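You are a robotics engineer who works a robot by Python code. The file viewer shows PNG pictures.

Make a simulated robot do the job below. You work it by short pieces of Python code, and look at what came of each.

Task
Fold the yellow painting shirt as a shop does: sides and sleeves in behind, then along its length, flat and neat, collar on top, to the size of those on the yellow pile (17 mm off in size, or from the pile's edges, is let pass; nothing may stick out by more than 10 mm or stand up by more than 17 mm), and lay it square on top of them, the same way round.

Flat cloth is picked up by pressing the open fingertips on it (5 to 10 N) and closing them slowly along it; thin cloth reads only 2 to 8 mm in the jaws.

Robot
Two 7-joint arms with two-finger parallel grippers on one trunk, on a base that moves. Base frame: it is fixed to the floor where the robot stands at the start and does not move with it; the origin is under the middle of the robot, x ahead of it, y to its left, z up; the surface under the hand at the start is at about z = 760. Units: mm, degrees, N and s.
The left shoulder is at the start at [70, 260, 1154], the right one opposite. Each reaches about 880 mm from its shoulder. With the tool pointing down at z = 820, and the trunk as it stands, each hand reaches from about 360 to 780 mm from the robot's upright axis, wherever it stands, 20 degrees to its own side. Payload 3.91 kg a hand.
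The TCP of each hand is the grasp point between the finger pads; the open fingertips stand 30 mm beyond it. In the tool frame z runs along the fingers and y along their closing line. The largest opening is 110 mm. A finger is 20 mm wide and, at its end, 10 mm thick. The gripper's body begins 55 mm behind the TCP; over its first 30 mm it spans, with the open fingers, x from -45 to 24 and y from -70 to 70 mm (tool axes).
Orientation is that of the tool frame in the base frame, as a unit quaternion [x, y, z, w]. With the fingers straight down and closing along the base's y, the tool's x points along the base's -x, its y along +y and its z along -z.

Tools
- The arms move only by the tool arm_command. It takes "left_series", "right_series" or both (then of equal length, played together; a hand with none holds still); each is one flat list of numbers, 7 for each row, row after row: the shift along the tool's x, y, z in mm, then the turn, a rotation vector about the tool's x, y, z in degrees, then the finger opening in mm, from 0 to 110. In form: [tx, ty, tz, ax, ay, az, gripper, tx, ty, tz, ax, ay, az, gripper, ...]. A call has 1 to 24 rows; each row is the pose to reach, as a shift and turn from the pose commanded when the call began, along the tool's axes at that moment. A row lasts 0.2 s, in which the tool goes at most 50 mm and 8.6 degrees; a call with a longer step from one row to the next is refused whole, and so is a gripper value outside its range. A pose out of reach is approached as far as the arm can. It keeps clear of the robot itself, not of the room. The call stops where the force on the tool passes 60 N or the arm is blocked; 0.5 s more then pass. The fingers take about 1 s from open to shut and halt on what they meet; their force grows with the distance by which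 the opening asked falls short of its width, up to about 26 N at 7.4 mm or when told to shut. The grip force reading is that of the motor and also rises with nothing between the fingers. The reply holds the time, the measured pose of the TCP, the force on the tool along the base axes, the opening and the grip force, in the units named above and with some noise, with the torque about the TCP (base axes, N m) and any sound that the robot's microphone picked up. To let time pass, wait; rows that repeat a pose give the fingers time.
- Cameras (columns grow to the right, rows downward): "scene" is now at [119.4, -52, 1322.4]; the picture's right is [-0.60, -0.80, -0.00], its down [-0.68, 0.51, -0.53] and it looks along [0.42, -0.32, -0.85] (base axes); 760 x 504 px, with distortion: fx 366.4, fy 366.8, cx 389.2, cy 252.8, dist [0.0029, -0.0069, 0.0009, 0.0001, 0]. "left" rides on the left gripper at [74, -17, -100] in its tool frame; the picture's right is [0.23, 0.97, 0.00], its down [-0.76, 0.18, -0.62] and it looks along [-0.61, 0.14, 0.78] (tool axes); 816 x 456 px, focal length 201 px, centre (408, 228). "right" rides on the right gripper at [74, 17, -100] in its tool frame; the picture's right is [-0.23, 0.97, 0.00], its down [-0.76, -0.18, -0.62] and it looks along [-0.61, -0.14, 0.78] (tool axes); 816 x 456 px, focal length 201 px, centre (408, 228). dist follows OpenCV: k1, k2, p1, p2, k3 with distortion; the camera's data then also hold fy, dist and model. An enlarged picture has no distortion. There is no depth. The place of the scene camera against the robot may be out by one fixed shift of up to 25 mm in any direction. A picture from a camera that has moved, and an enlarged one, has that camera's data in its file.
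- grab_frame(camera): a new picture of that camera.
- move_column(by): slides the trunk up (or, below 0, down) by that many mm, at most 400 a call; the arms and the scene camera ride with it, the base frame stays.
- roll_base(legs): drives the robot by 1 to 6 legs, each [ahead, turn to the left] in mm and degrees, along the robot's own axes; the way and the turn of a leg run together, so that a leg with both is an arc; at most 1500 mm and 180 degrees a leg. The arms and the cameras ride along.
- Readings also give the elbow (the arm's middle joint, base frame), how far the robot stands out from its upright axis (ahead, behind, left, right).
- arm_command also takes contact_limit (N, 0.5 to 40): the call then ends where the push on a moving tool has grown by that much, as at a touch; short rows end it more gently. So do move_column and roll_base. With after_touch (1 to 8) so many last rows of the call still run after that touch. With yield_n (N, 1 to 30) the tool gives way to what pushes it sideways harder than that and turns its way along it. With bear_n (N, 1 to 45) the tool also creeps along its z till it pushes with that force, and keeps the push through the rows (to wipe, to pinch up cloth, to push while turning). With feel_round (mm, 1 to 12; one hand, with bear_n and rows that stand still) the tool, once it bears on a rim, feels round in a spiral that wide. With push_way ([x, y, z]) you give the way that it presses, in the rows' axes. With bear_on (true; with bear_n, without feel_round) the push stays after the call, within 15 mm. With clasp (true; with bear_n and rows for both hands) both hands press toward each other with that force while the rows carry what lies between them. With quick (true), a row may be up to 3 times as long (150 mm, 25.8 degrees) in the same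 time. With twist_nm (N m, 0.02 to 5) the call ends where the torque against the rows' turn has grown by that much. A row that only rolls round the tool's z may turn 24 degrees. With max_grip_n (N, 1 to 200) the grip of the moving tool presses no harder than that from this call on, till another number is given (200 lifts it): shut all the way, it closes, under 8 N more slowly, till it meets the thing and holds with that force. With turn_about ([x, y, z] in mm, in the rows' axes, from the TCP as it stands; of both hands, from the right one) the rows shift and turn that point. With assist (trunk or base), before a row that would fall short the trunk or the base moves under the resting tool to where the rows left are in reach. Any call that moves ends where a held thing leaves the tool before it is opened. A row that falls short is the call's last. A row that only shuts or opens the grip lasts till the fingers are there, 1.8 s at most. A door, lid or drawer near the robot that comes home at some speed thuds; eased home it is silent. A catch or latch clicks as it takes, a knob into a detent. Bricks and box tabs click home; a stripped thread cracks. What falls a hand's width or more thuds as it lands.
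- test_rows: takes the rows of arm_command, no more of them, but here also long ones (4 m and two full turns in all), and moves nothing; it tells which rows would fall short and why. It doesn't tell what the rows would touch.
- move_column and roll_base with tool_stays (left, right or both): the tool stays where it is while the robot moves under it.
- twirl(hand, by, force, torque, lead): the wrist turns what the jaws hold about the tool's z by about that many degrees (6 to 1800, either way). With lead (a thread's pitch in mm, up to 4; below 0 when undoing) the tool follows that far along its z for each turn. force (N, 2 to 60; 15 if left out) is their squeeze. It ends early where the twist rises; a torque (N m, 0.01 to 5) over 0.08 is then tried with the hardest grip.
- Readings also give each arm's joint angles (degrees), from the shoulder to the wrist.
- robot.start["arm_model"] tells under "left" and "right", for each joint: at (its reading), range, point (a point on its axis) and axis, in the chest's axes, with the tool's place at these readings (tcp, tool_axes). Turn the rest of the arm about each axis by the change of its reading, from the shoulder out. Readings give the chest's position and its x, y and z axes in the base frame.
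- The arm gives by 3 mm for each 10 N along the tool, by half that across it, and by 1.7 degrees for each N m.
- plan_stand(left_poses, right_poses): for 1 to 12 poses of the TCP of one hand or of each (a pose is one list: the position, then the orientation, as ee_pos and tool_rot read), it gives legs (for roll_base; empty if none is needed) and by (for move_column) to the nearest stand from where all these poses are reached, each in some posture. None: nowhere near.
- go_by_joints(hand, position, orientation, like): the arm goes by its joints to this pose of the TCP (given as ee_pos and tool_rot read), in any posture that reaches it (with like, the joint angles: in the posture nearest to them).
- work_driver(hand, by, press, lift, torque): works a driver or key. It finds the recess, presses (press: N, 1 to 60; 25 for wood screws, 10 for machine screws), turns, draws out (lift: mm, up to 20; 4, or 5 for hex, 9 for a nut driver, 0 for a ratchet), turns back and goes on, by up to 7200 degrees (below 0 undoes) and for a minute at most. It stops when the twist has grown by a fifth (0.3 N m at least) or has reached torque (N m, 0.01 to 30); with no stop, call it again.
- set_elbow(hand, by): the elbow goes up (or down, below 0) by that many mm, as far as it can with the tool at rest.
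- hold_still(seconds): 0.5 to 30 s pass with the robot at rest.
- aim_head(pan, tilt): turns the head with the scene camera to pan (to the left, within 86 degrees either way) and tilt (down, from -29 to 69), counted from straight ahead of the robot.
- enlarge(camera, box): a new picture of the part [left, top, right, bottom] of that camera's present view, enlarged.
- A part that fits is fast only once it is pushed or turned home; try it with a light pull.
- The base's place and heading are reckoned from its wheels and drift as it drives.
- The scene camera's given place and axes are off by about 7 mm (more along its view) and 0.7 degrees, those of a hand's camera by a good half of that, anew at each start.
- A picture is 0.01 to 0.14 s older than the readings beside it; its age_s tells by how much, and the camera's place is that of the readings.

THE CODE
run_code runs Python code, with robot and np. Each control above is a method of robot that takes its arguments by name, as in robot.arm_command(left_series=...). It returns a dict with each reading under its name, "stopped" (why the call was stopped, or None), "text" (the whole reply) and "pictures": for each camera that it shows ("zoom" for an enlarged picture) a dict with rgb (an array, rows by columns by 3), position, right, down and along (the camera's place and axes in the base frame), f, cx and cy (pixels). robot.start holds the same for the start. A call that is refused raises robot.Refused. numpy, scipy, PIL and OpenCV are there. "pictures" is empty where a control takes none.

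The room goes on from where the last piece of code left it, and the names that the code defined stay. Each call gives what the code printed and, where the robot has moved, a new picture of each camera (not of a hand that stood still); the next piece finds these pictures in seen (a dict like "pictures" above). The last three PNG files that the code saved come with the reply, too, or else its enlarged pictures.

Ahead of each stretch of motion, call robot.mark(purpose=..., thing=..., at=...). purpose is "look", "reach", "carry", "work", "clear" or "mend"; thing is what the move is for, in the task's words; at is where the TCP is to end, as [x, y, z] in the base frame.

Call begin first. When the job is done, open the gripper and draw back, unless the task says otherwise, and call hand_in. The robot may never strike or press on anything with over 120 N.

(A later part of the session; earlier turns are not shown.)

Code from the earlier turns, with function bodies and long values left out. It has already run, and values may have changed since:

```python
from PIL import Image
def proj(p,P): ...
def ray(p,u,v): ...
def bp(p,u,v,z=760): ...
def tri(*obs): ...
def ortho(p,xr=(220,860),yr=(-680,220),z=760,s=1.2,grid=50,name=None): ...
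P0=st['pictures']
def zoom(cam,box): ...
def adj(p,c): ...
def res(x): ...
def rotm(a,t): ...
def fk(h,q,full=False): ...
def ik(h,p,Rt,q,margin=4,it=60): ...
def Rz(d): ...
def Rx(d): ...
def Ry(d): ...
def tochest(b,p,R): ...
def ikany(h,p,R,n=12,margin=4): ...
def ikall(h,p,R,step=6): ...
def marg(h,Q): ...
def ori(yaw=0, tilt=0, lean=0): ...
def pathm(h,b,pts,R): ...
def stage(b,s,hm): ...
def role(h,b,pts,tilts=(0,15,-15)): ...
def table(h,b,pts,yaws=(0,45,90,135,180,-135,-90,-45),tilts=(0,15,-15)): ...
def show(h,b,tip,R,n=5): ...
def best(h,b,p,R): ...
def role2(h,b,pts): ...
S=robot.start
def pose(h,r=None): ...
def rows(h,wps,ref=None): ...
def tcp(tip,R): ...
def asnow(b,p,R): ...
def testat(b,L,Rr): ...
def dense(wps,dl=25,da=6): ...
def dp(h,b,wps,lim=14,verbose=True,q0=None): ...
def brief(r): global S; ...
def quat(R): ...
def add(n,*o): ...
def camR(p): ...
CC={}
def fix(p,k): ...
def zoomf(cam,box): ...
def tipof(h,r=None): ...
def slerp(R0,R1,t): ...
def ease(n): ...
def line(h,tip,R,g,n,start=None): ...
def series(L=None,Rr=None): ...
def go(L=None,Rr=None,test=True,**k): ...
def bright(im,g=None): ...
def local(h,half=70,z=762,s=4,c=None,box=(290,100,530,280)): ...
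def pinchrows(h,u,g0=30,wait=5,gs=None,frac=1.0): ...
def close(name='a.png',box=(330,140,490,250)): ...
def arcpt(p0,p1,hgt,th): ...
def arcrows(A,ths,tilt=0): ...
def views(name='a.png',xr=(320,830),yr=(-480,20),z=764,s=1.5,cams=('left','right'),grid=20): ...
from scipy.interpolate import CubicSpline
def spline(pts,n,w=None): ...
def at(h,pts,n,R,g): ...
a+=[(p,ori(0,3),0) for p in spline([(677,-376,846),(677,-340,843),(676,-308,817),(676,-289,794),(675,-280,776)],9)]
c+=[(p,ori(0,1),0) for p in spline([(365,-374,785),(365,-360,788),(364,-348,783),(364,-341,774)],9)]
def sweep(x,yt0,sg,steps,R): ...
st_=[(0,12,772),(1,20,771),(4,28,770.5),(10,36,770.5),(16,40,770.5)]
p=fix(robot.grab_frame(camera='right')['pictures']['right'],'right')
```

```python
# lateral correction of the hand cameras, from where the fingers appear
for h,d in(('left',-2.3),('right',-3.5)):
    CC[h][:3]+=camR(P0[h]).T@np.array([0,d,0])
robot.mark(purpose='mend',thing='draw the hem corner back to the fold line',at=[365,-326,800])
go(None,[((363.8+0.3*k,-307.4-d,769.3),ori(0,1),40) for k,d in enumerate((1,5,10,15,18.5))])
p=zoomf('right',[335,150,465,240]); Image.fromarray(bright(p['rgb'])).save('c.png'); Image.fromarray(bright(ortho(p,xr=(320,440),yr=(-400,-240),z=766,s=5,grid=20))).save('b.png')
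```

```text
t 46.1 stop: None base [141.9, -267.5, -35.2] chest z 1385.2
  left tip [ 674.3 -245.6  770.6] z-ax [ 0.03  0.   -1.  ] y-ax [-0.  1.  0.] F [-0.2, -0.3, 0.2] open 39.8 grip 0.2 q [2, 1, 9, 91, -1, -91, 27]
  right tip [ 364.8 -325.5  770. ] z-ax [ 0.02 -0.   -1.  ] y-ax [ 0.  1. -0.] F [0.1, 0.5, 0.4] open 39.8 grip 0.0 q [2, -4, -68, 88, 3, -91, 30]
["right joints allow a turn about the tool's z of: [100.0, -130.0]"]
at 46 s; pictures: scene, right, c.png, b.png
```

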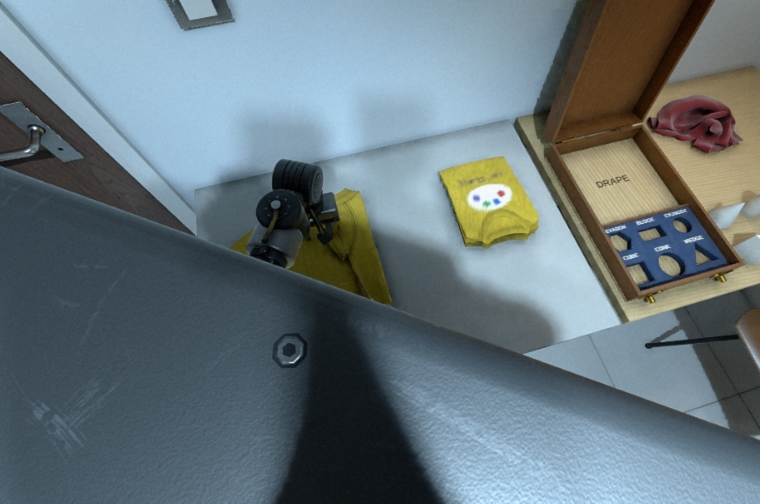

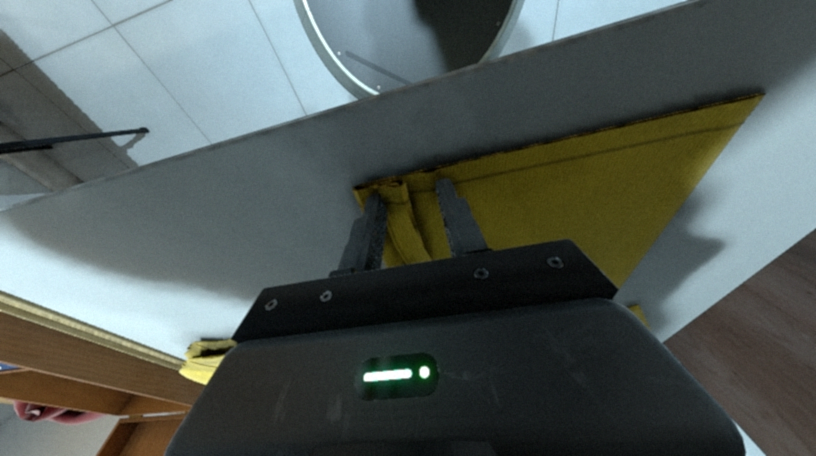

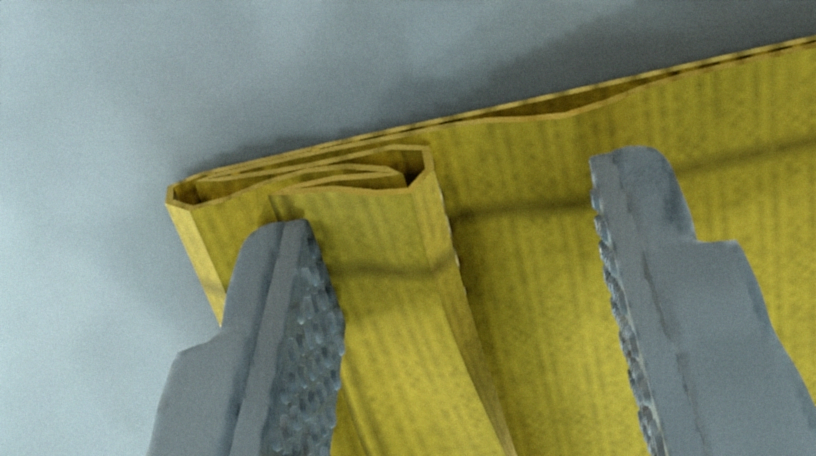

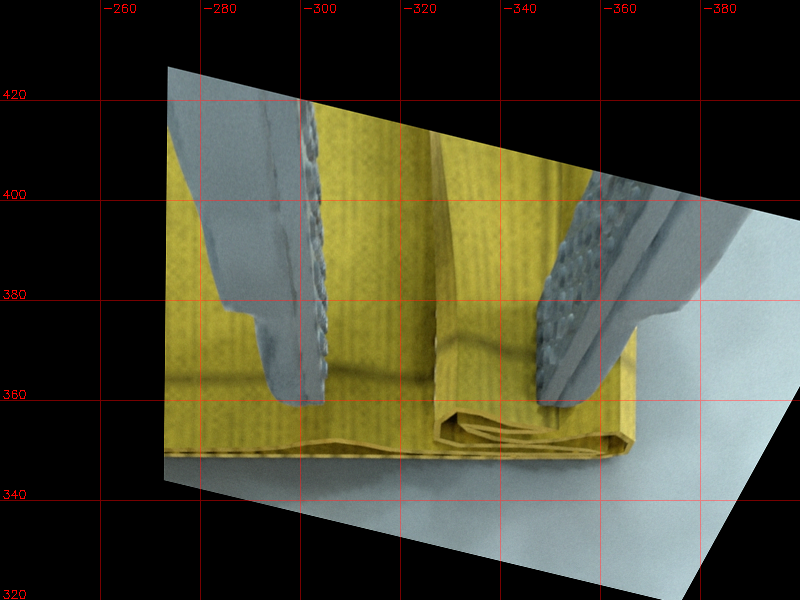

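```python
robot.mark(purpose='work',thing='smooth out the turned-back edge at the hem',at=[368,-323,797])
R=ori(0,1)
go(None,[((365,-326,777),R,40),((366,-333,783),R,32),((367,-345,784),R,16),((368,-352,781),R,4),((368,-353,774),R,4),((368,-353,769),R,4),((368,-353,767),R,4)])
p=zoomf('right',[335,150,465,240]); Image.fromarray(bright(p['rgb'])).save('c.png')
```

```text
t 48.0 stop: None base [141.9, -267.5, -35.2] chest z 1385.3
  left tip [ 674.2 -245.6  770.5] z-ax [ 0.03  0.   -1.  ] y-ax [-0.  1.  0.] F [-0.4, -0.1, 0.2] open 39.8 grip 0.1 q [2, 1, 9, 91, -1, -91, 27]
  right tip [ 368.3 -353.2  767. ] z-ax [ 0.02  0.01 -1.  ] y-ax [0.   1.   0.01] F [-0.1, 0.2, 2.0] open 3.2 grip 0.2 q [1, -2, -63, 89, 2, -91, 26]
["right joints allow a turn about the tool's z of: [120.0, -170.0]"]
at 49 s; pictures: scene, right, c.png
```

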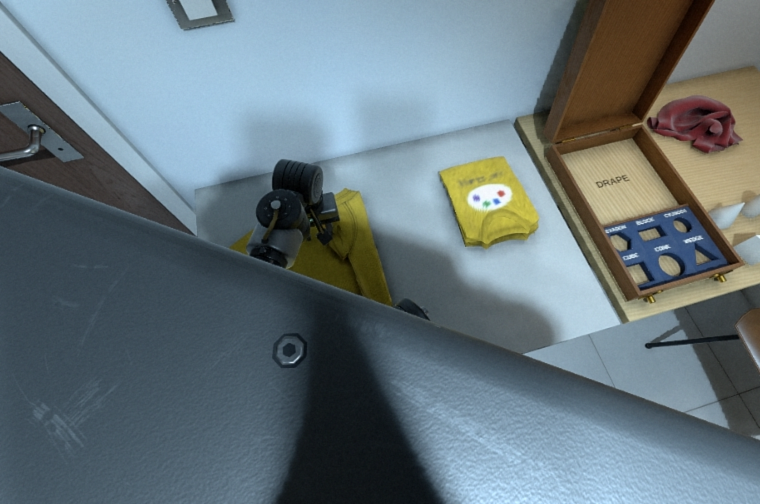

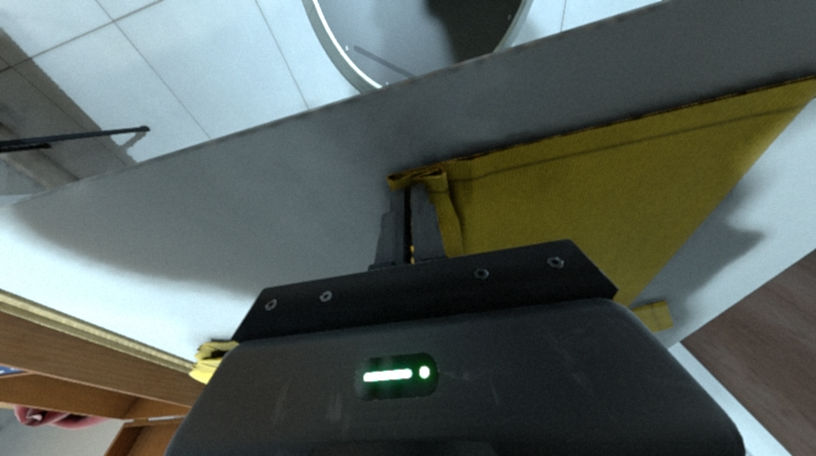

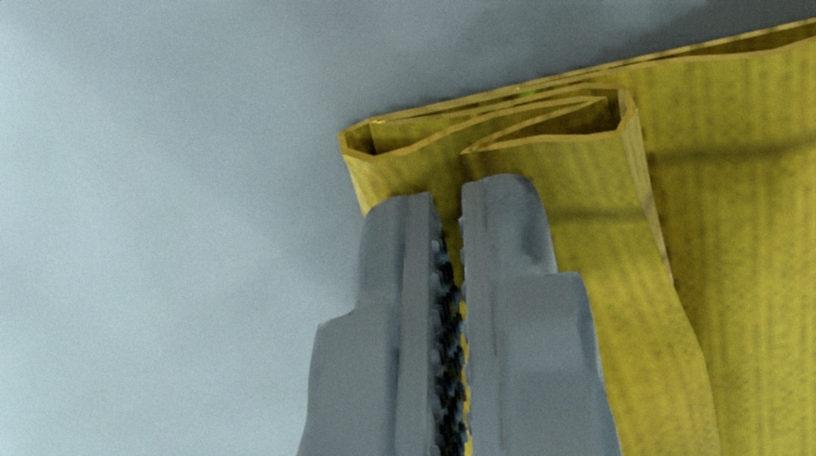

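```python
def spread(h,u,g1,n,z=None,extra=0):
    t=tipof(h);R=pose(h)[1];g0=S[h+'_opening'];u=np.array(u,float)
    if z is not None:t[2]=z
    out=[]
    for k in range(1,n+1):
        g=g0+(g1-g0)*k/n; out.append((t+u*((g-g0)/2+extra*k/n),R,float(g)))
    return out
go(None,spread('right',(0,1,0),58,9,z=766.3))
p=zoomf('right',[320,130,500,250]); Image.fromarray(bright(p['rgb'])).save('c.png'); Image.fromarray(bright(ortho(p,xr=(320,460),yr=(-400,-240),z=766,s=4,grid=20))).save('b.png')
```

```text
t 50.8 stop: None base [141.9, -267.5, -35.2] chest z 1385.2
  left tip [ 674.2 -245.6  770.6] z-ax [ 0.03  0.   -1.  ] y-ax [-0.  1.  0.] F [-0.4, -0.1, 0.2] open 39.8 grip 0.1 q [2, 1, 9, 91, -1, -91, 27]
  right tip [ 368.4 -326.2  766.1] z-ax [ 0.02  0.01 -1.  ] y-ax [0.01 1.   0.01] F [-0.1, -0.8, 2.5] open 58.2 grip 0.1 q [2, -4, -67, 87, 3, -90, 29]
["right joints allow a turn about the tool's z of: [80.0, -130.0]"]
at 51 s; pictures: scene, right, c.png, b.png
```

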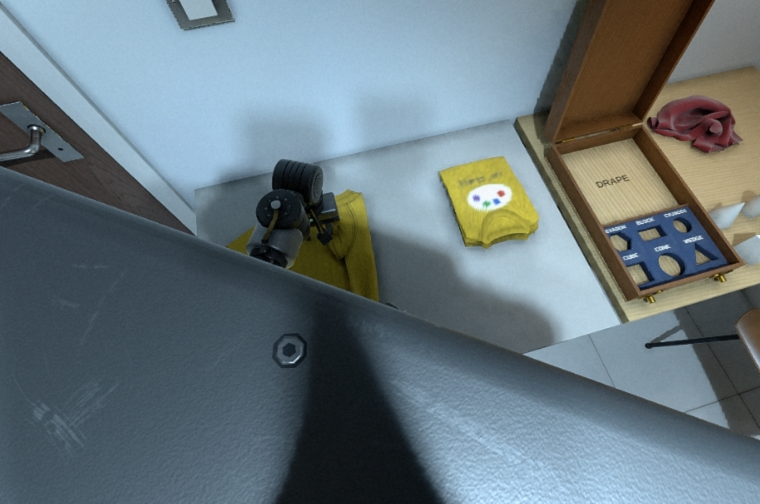

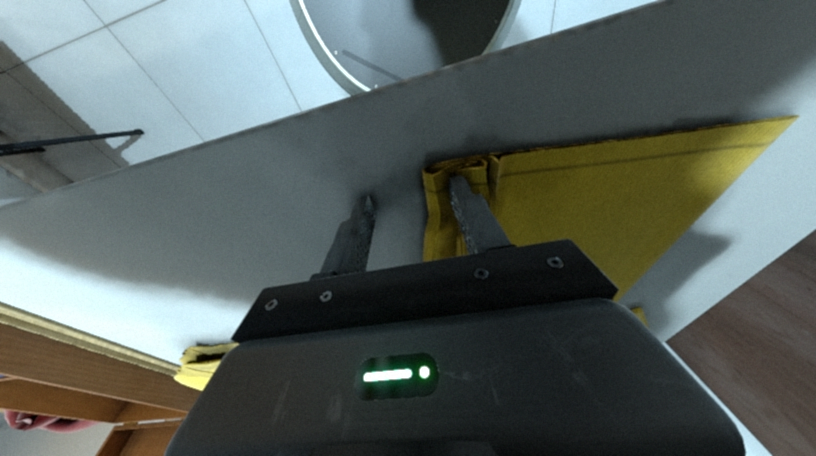

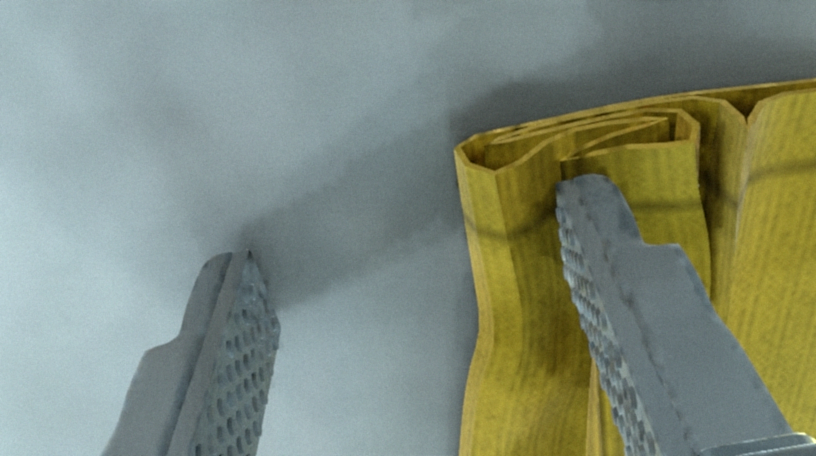

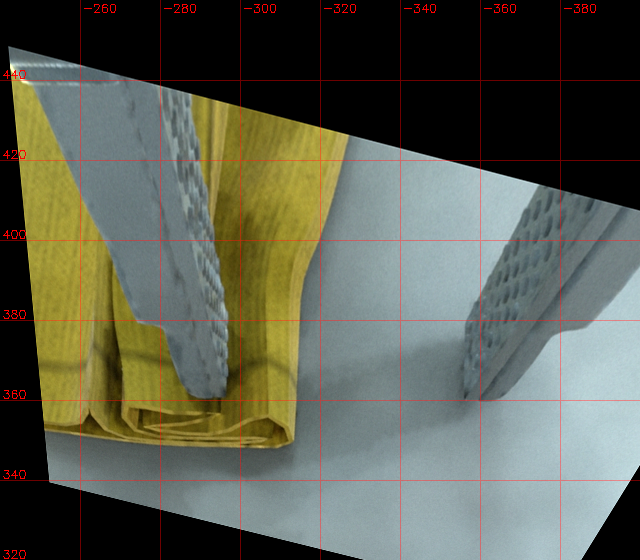

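```python
robot.mark(purpose='mend',thing='draw the hem corner back to the fold line',at=[368,-381,796])
R=pose('right')[1]
go(None,line('right',(368,-381,766),R,58,8))
views(xr=(320,830),yr=(-480,20),s=1.3)
p=zoomf('right',[380,130,560,250]); Image.fromarray(bright(p['rgb'])).save('c.png')
p=zoomf('scene',[180,100,640,400]); Image.fromarray(bright(ortho(p,xr=(280,900),yr=(-500,60),z=763,s=1.2,grid=20))).save('b.png')
```

```text
t 52.8 stop: None base [141.9, -267.5, -35.2] chest z 1385.2
  left tip [ 674.2 -245.6  770.5] z-ax [ 0.03  0.   -1.  ] y-ax [-0.  1.  0.] F [-0.4, 0.0, 0.0] open 39.8 grip 0.2 q [2, 1, 9, 91, -1, -91, 27]
  right tip [ 368.2 -380.7  766.6] z-ax [ 0.02  0.01 -1.  ] y-ax [0.01 1.   0.01] F [0.3, 0.9, 1.5] open 58.6 grip 0.4 q [0, 0, -58, 92, 0, -91, 23]
["right joints allow a turn about the tool's z of: [150.0, -270.0]"]
at 53 s; pictures: scene, right, a.png, c.png, b.png
```

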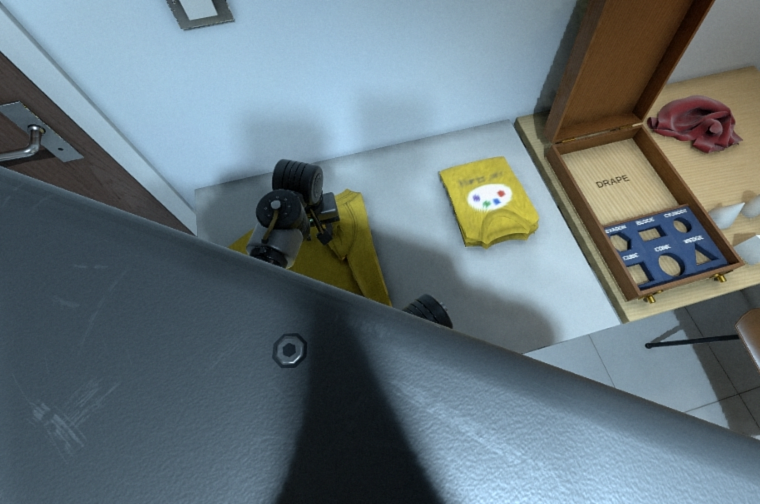

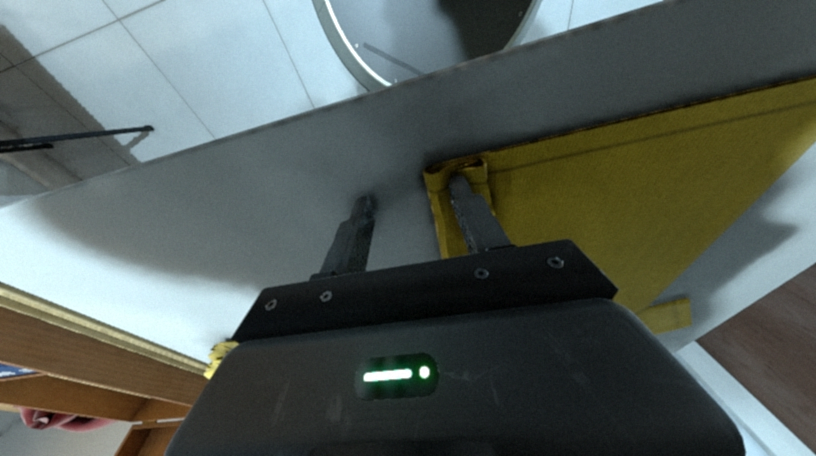

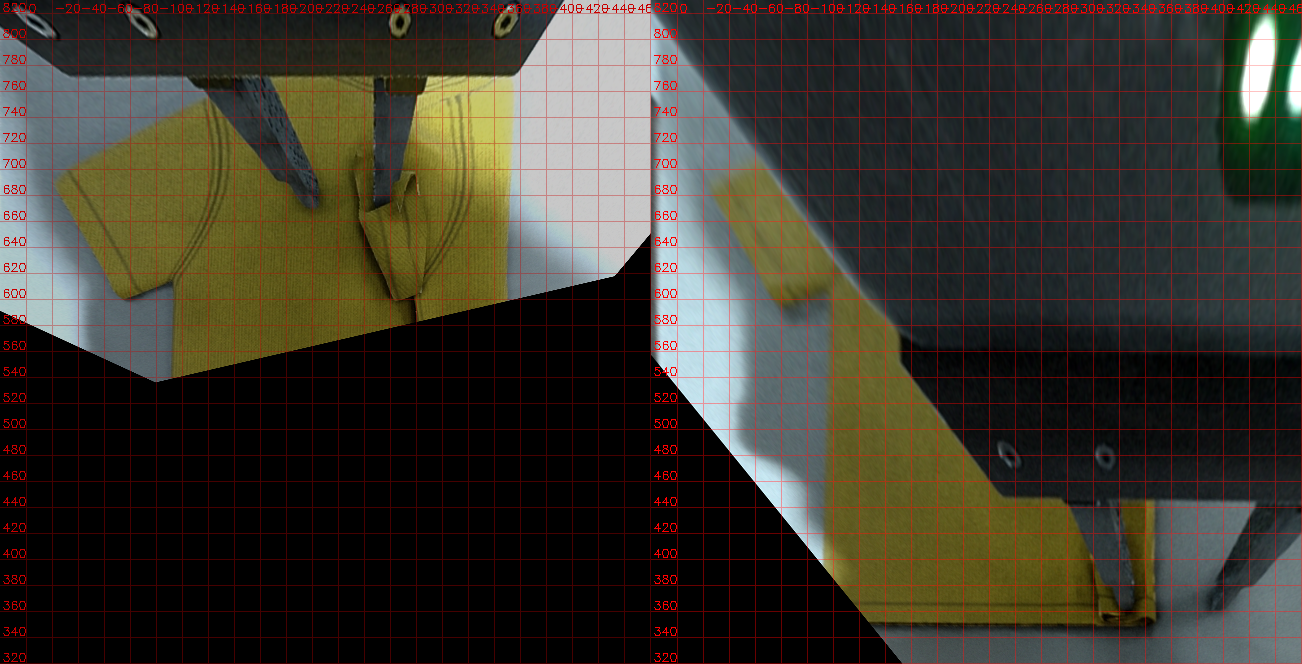

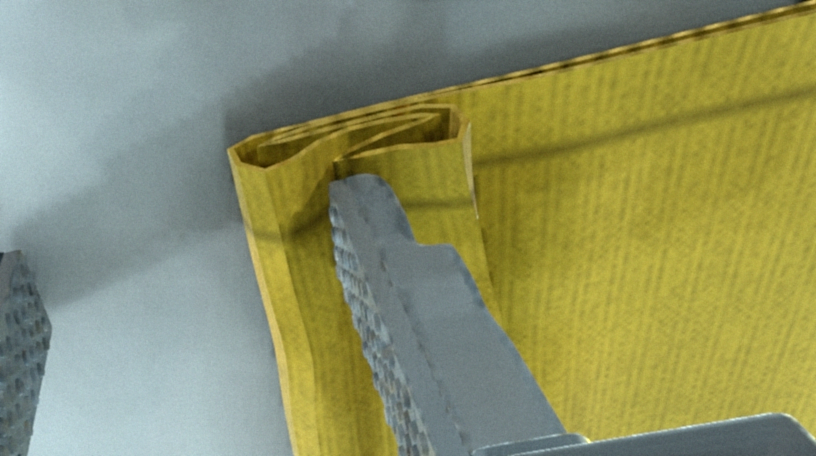

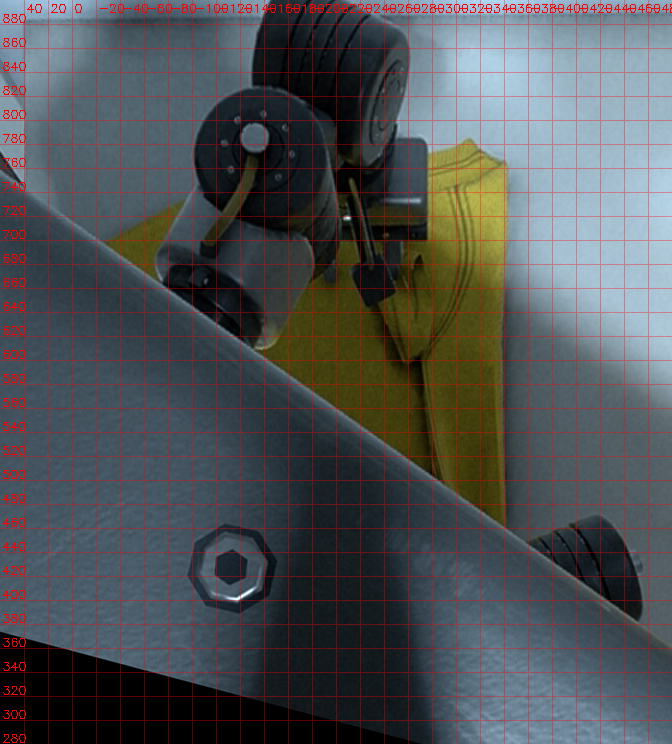

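```python
robot.mark(purpose='work',thing='smooth out the turned-back right cuff',at=[660,-305,835])
R=ori(0,2)
go([((674,-246,780),R,40),((672,-250,795),R,38),((668,-268,806),R,32),((663,-292,808),R,24),((660,-305,805),R,20)],None)
p=zoomf('left',[330,40,590,250]); Image.fromarray(bright(p['rgb'])).save('c.png'); Image.fromarray(bright(ortho(p,xr=(570,760),yr=(-390,-210),z=771,s=4,grid=20))).save('b.png')
PL1=p
```

```text
t 54.3 stop: None base [141.9, -267.5, -35.2] chest z 1385.2
  left tip [ 660.  -304.7  805.3] z-ax [ 0.04  0.   -1.  ] y-ax [0. 1. 0.] F [-0.3, 0.2, -0.2] open 19.8 grip 0.0 q [4, 2, -2, 94, 1, -97, 36]
  right tip [ 368.2 -380.6  766.7] z-ax [ 0.02  0.01 -1.  ] y-ax [0.01 1.   0.01] F [0.2, 0.9, 1.6] open 58.4 grip 0.1 q [0, 0, -58, 91, 0, -91, 23]
["left joints allow a turn about the tool's z of: [260.0, -190.0]"]
at 54 s; pictures: scene, left, c.png, b.png
```

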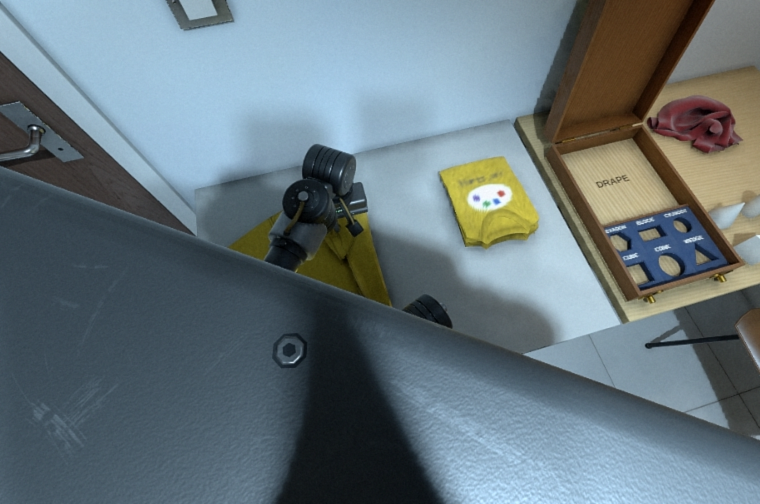

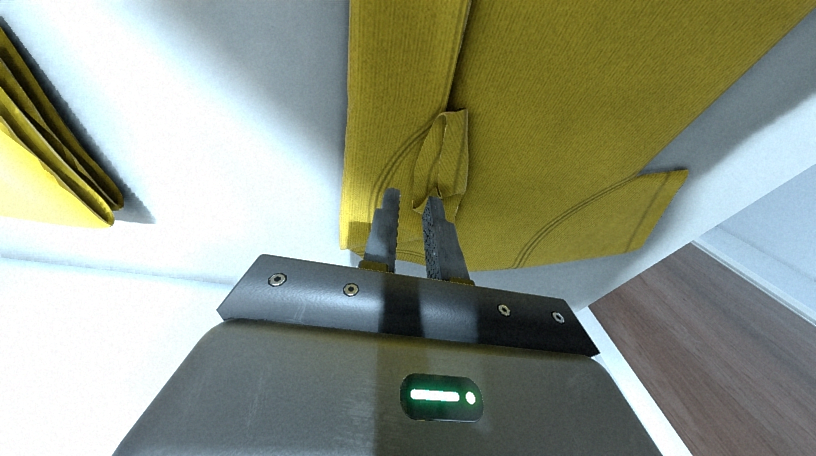

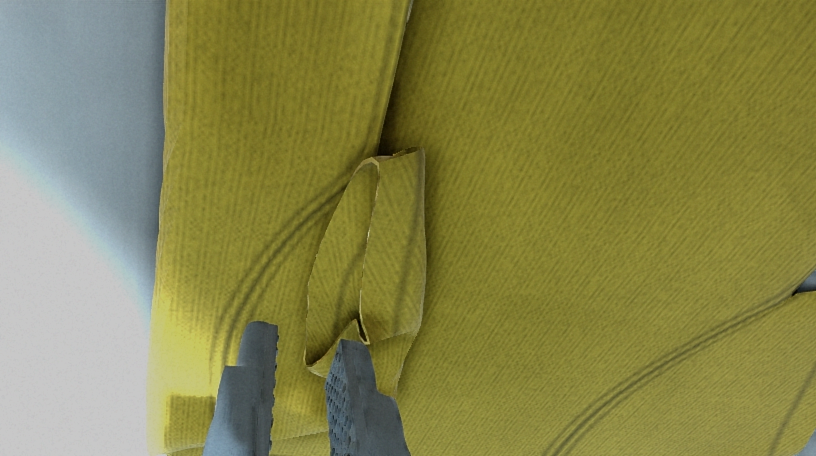

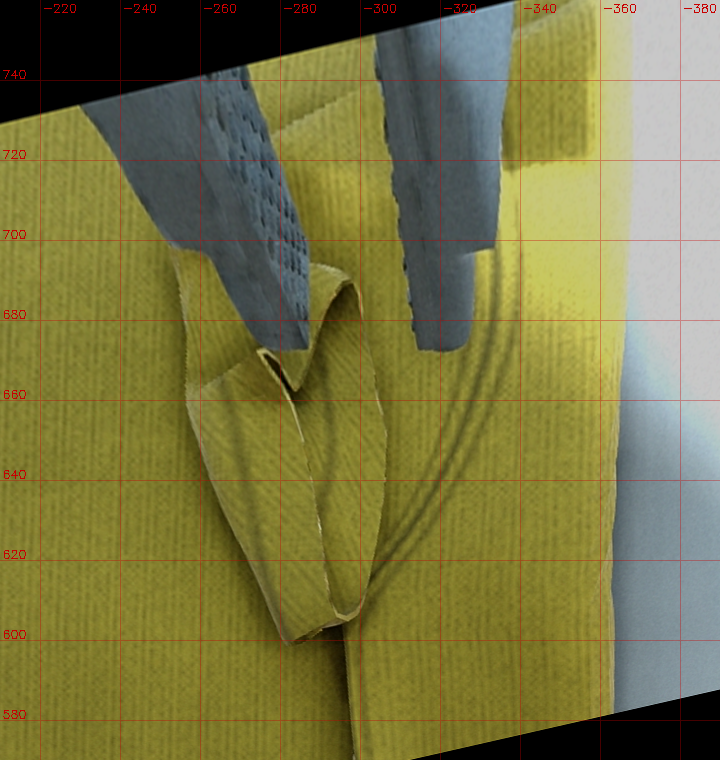

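```python
def spreadpose(x,ya,g,sg=1,za=763.5,dz=3.8,tilt=2,up=0):
    lam=np.arcsin(min(0.2,dz/(g+9)))
    R=ori(0,tilt,sg*np.degrees(lam))
    return (np.array([x,ya+sg*g/2*np.cos(lam),za+(g/2+8)*np.sin(lam)+up]),R,float(g))
a=line('left',*spreadpose(672,-316,14,up=14),3)+[spreadpose(672,-316,14,up=u) for u in(6,1,0,0)]
a+=[spreadpose(672,-316,g) for g in(18,22,26)]
go(a,None)
p=zoomf('left',[330,80,530,250]); Image.fromarray(bright(p['rgb'])).save('c.png'); Image.fromarray(bright(ortho(p,xr=(570,760),yr=(-390,-210),z=769,s=4,grid=20))).save('b.png')
```

```text
t 56.8 stop: None base [141.9, -267.5, -35.3] chest z 1385.2
  left tip [ 671.4 -304.4  766.7] z-ax [ 0.04  0.1  -0.99] y-ax [-0.    0.99  0.1 ] F [0.1, -1.1, 2.8] open 25.6 grip 0.2 q [8, 5, -8, 82, 2, -92, 41]
  right tip [ 368.  -380.7  766.6] z-ax [ 0.02  0.01 -1.  ] y-ax [0.01 1.   0.01] F [0.3, 0.8, 1.6] open 58.4 grip 0.3 q [0, 0, -58, 91, 0, -91, 23]
["left joints allow a turn about the tool's z of: [360.0, -210.0]"]
at 57 s; pictures: scene, left, c.png, b.png
```

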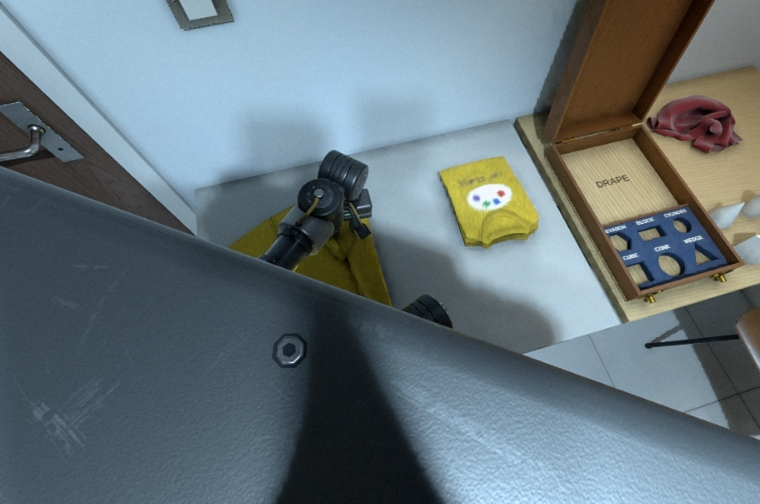

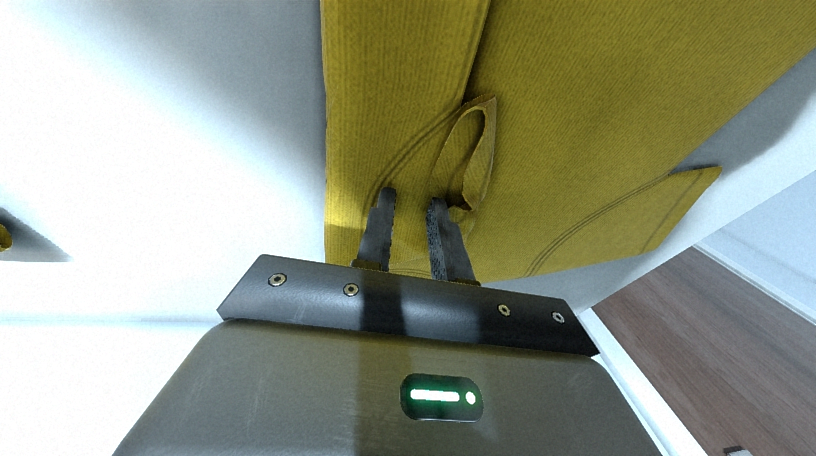

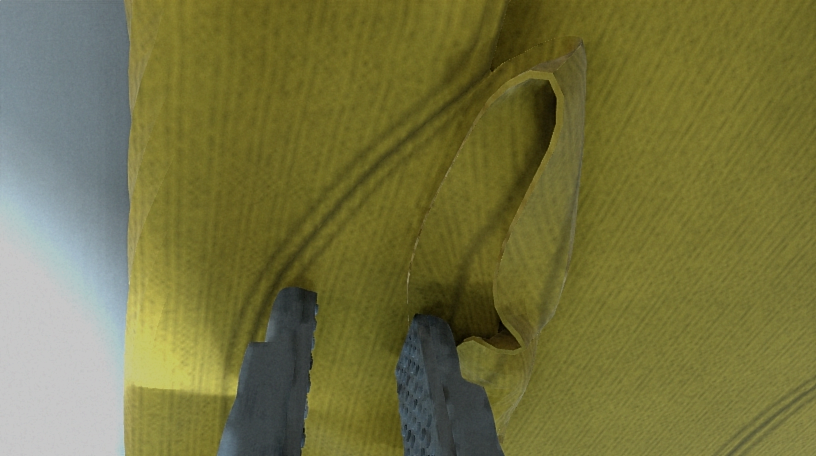

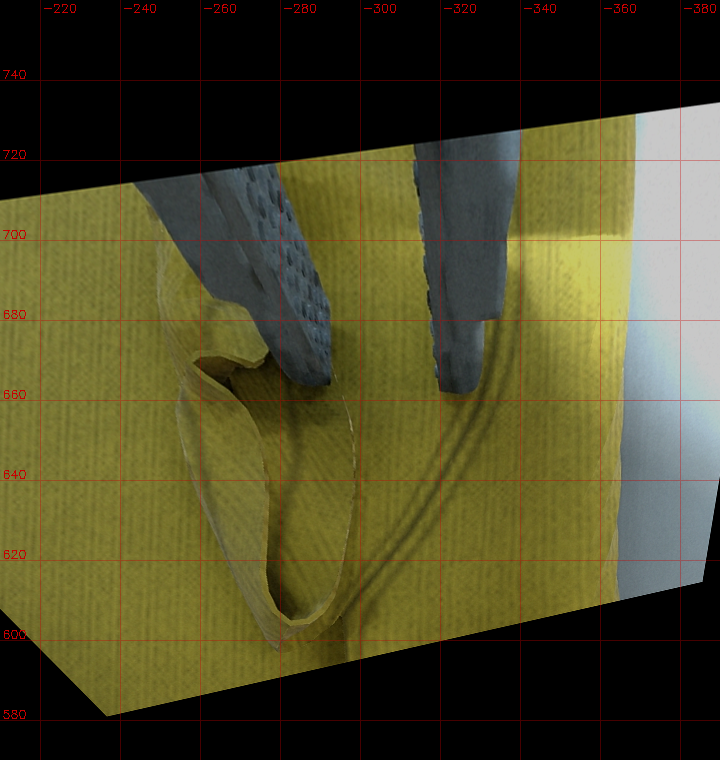

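```python
go([spreadpose(672,-316,g) for g in(31,37,43,49,55,61,66)],None)
p=zoomf('left',[320,60,560,260]); Image.fromarray(bright(p['rgb'])).save('c.png'); Image.fromarray(bright(ortho(p,xr=(570,760),yr=(-390,-170),z=769,s=3.5,grid=20))).save('b.png')
```

```text
t 59.5 stop: None base [141.9, -267.5, -35.2] chest z 1385.2
  left tip [ 672.5 -282.2  766.4] z-ax [ 0.03  0.05 -1.  ] y-ax [-0.    1.    0.05] F [-0.7, 0.0, 4.3] open 65.6 grip 0.0 q [5, 4, -1, 86, 0, -91, 36]
  right tip [ 367.9 -380.3  766.3] z-ax [ 0.02  0.01 -1.  ] y-ax [0.01 1.   0.01] F [0.5, 0.4, 2.1] open 58.4 grip 0.1 q [0, 0, -58, 91, 0, -91, 23]
["left joints allow a turn about the tool's z of: [330.0, -210.0]"]
at 60 s; pictures: scene, left, c.png, b.png
```

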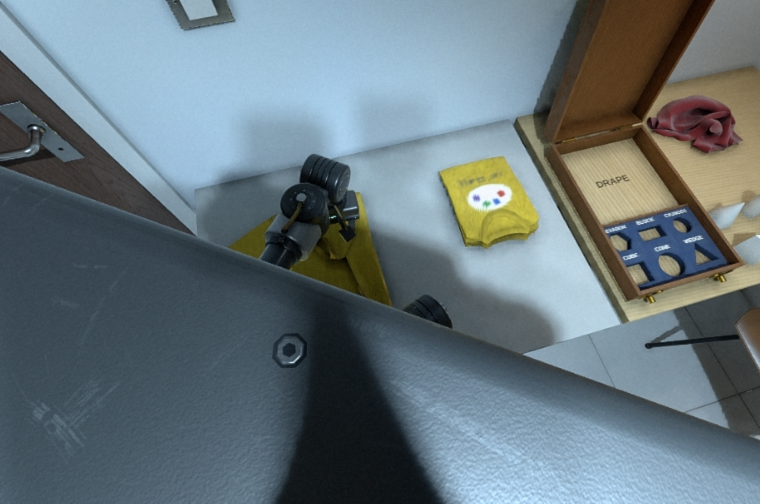

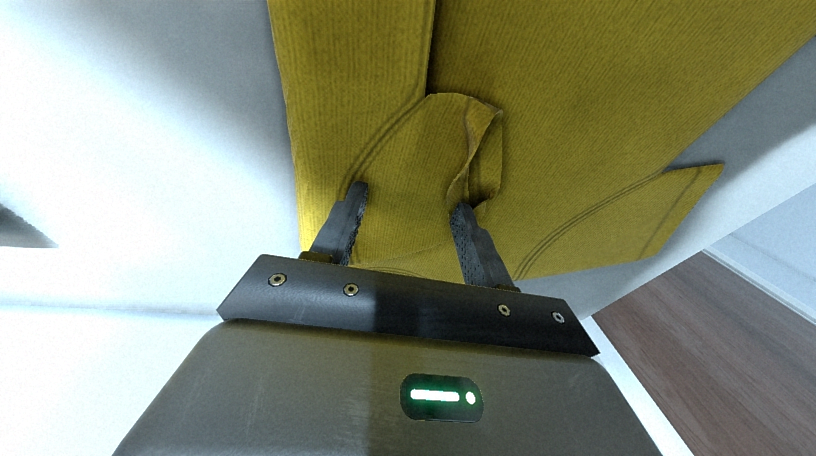

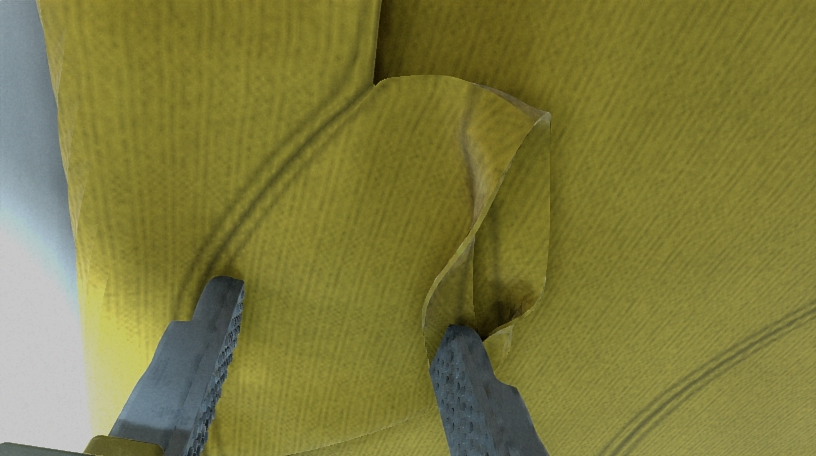

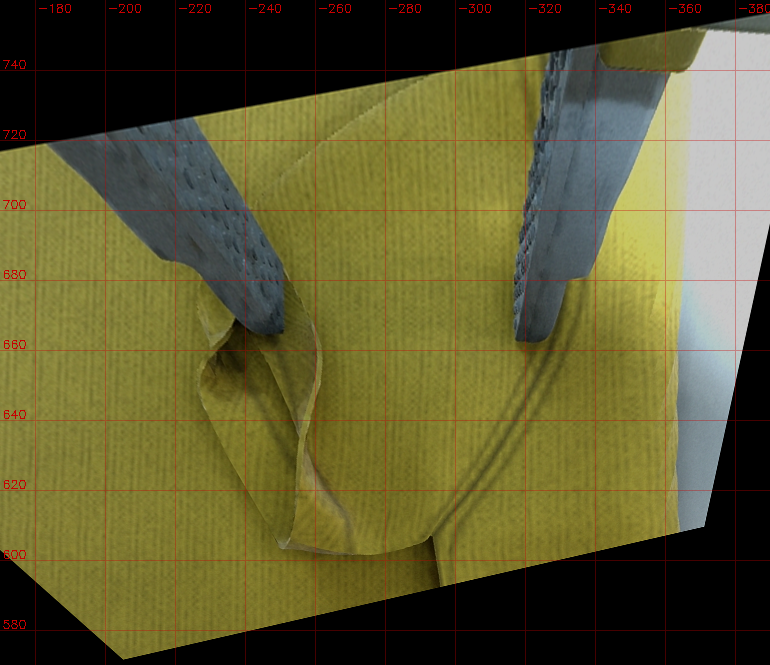

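```python
go([spreadpose(672,-316,g) for g in(72,79,86,93,100,106,110)],None)
p=zoomf('left',[290,60,600,280]); Image.fromarray(bright(p['rgb'])).save('c.png')
```

```text
t 61.3 stop: None base [141.9, -267.5, -35.3] chest z 1385.2
  left tip [ 672.  -262.6  765.7] z-ax [ 0.04  0.02 -1.  ] y-ax [-0.    1.    0.02] F [0.3, -1.6, 4.8] open 110.0 grip 0.0 q [3, 2, 4, 88, -1, -90, 33]
  right tip [ 367.8 -380.5  766.3] z-ax [ 0.02  0.01 -1.  ] y-ax [0.01 1.   0.01] F [0.5, 0.7, 1.8] open 58.4 grip 0.2 q [0, 0, -58, 91, 0, -91, 23]
["left joints allow a turn about the tool's z of: [320.0, -210.0]"]
at 61 s; pictures: scene, left, c.png
```

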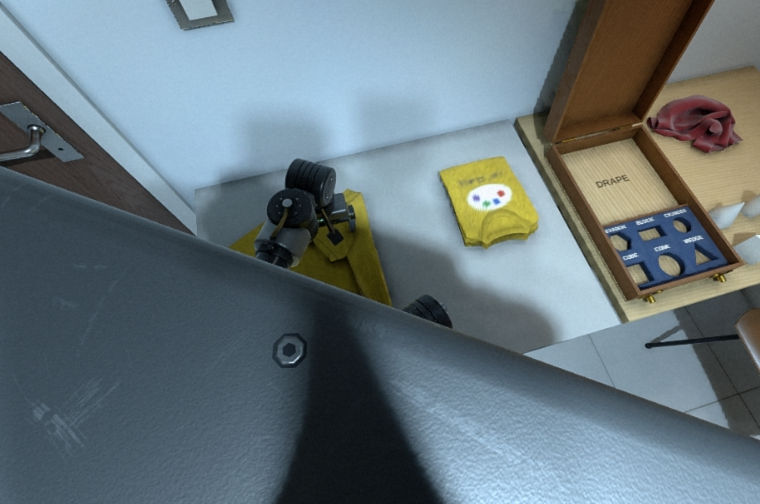

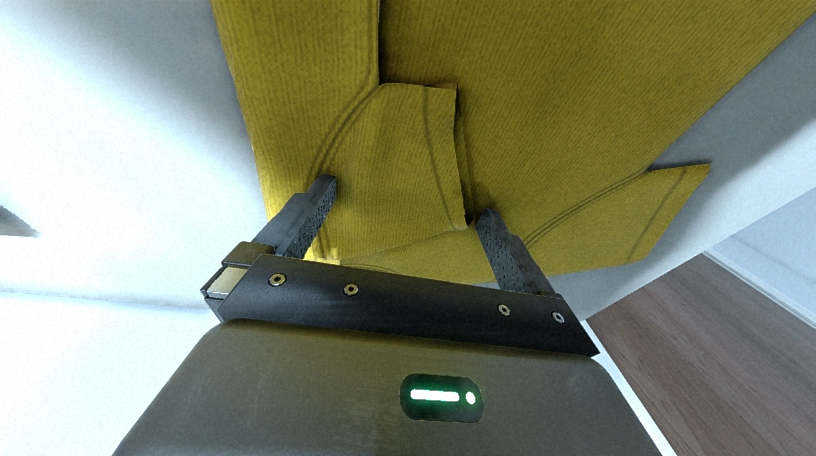

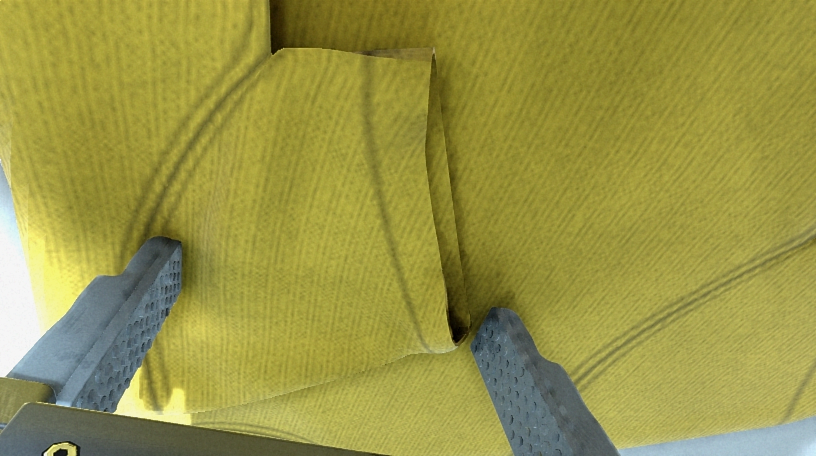

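```python
robot.mark(purpose='work',thing='smooth out the turned-back edge at the hem',at=[370,-325,796])
R=pose('right')[1]
tg=spreadpose(370,-353,4,tilt=1,up=17)
a=[((368,-380.5,776),R,58.4)]
a+=line('right',*tg,4,start=((368,-380.5,783),R,58.4))+[spreadpose(370,-353,4,tilt=1,up=u) for u in(8,2,-0.3,-0.3)]
a+=[spreadpose(370,-353,g,tilt=1,up=-0.3) for g in(8,12,16)]
go(None,a)
p=zoomf('right',[335,150,475,240]); Image.fromarray(bright(p['rgb'])).save('c.png')
```

```text
t 64.1 stop: None base [141.9, -267.5, -35.3] chest z 1385.2
  left tip [ 671.9 -262.5  765.6] z-ax [ 0.03  0.02 -1.  ] y-ax [-0.    1.    0.02] F [0.1, -1.6, 5.0] open 110.0 grip 0.1 q [3, 2, 4, 88, -1, -90, 32]
  right tip [ 370.1 -345.5  766.3] z-ax [ 0.02  0.15 -0.99] y-ax [-0.01  0.99  0.15] F [0.7, -0.6, 2.6] open 15.6 grip 0.1 q [-6, -5, -50, 90, -1, -87, 15]
["right joints allow a turn about the tool's z of: [60.0, -330.0]"]
at 64 s; pictures: scene, right, c.png
```

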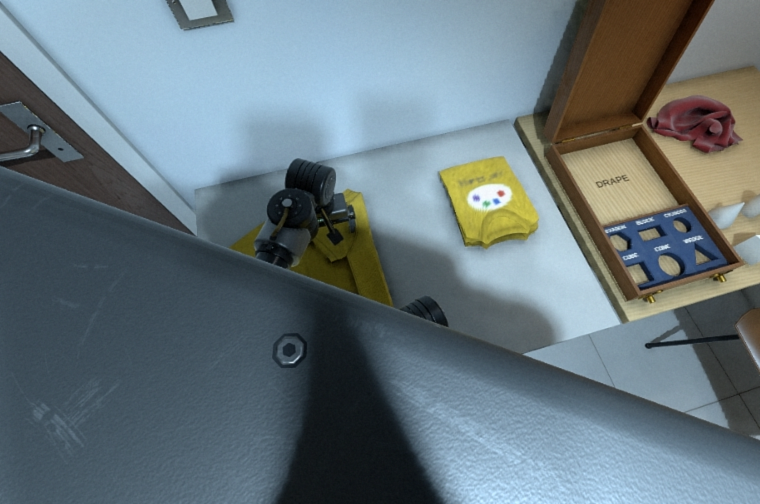

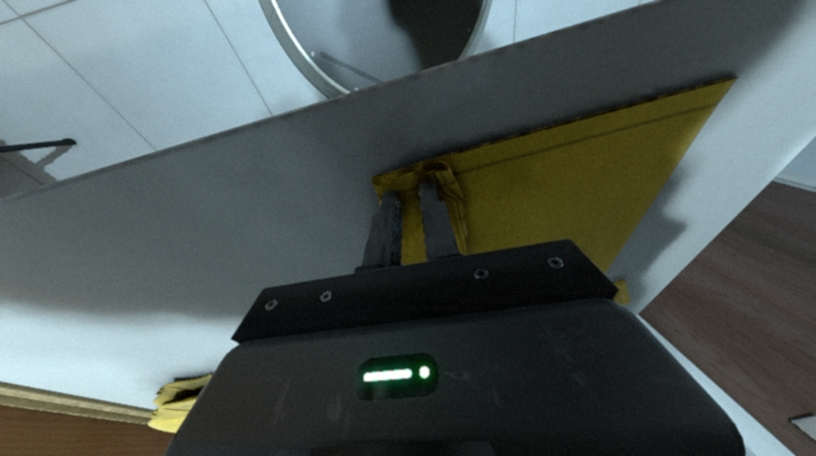

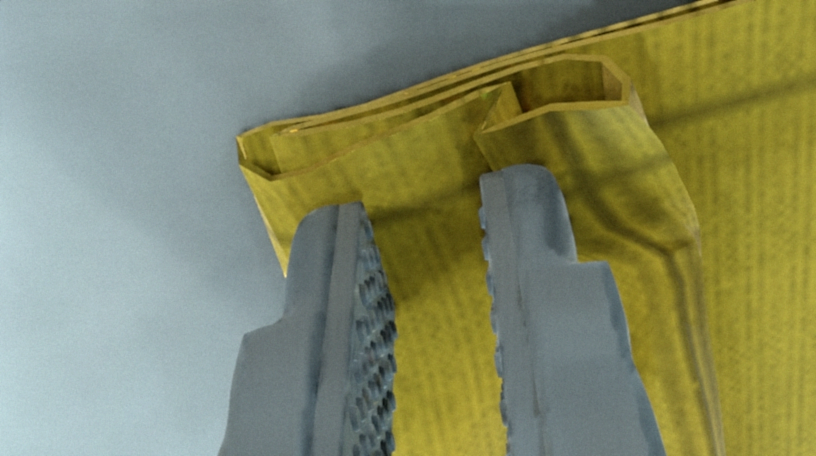

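```python
go(None,[spreadpose(370,-353,g,tilt=1,up=-0.5) for g in(21,27,33,39,45,51,57,62)])
p=zoomf('right',[320,120,520,250]); Image.fromarray(bright(p['rgb'])).save('c.png')
```

```text
t 66.1 stop: None base [141.9, -267.5, -35.3] chest z 1385.2
  left tip [ 671.9 -262.4  765.7] z-ax [ 0.03  0.02 -1.  ] y-ax [-0.    1.    0.02] F [0.1, -1.1, 4.9] open 110.0 grip 0.0 q [3, 2, 4, 88, -1, -90, 33]
  right tip [ 370.7 -322.9  765.7] z-ax [ 0.01  0.05 -1.  ] y-ax [-0.    1.    0.05] F [0.3, -1.4, 4.5] open 62.0 grip 1.1 q [0, -5, -64, 87, 4, -89, 24]
["right joints allow a turn about the tool's z of: [60.0, -130.0]"]
at 66 s; pictures: scene, right, c.png
```

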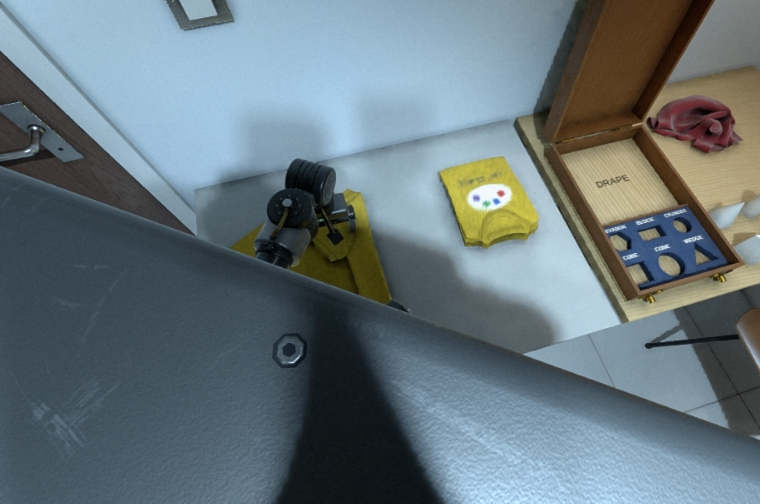

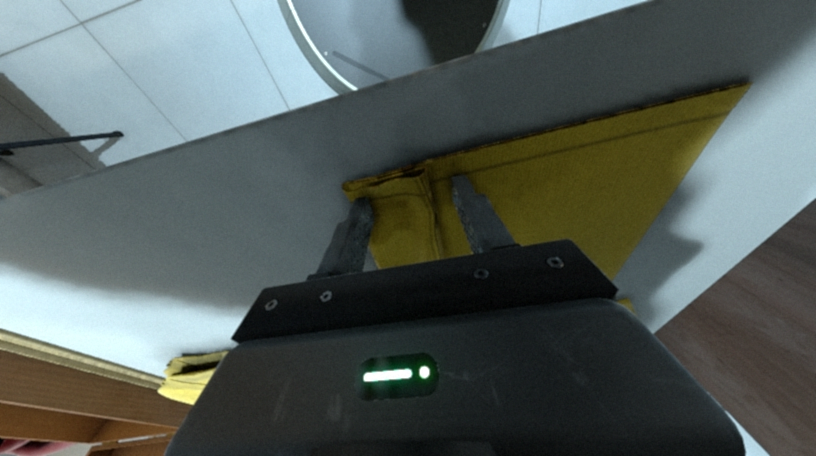

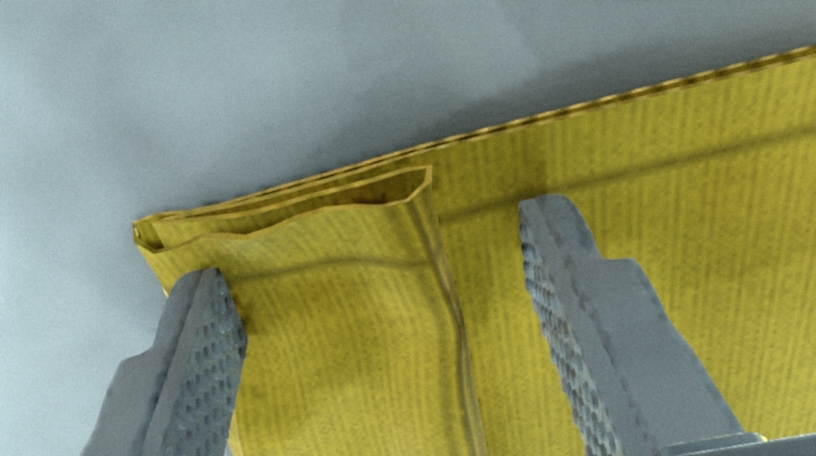

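```python
robot.mark(purpose='clear',thing='right side fold',at=[640,-275,940])
def lift(h,tip,R,g,n,up=10):
    t=tipof(h);R0=pose(h)[1];g0=S[h+'_opening']; s=(t+[0,0,up],R0,g0)
    return [s]+line(h,tip,R,g,n-1,start=s)
go(lift('left',(610,-280,910),ori(0,15),34,7),lift('right',(400,-390,900),ori(0,15),32,7))
views(xr=(320,830),yr=(-420,20),s=1.5)
```

```text
t 67.9 stop: None base [141.9, -267.5, -35.2] chest z 1385.1
  left tip [ 609.3 -280.1  907.3] z-ax [ 0.26  0.01 -0.97] y-ax [-0.    1.    0.01] F [-0.4, 0.0, 0.1] open 34.2 grip 0.1 q [-4, 12, -16, 124, -5, -108, 57]
  right tip [ 398.6 -389.9  898.1] z-ax [ 0.26  0.01 -0.97] y-ax [-0.    1.    0.01] F [-0.2, 0.4, -0.3] open 31.6 grip 0.0 q [7, 4, -67, 116, 4, -102, 29]
["left joints allow a turn about the tool's z of: [40.0, -120.0]", "right joints allow a turn about the tool's z of: [160.0, -30.0]"]
at 68 s; pictures: scene, right, left, a.png
```

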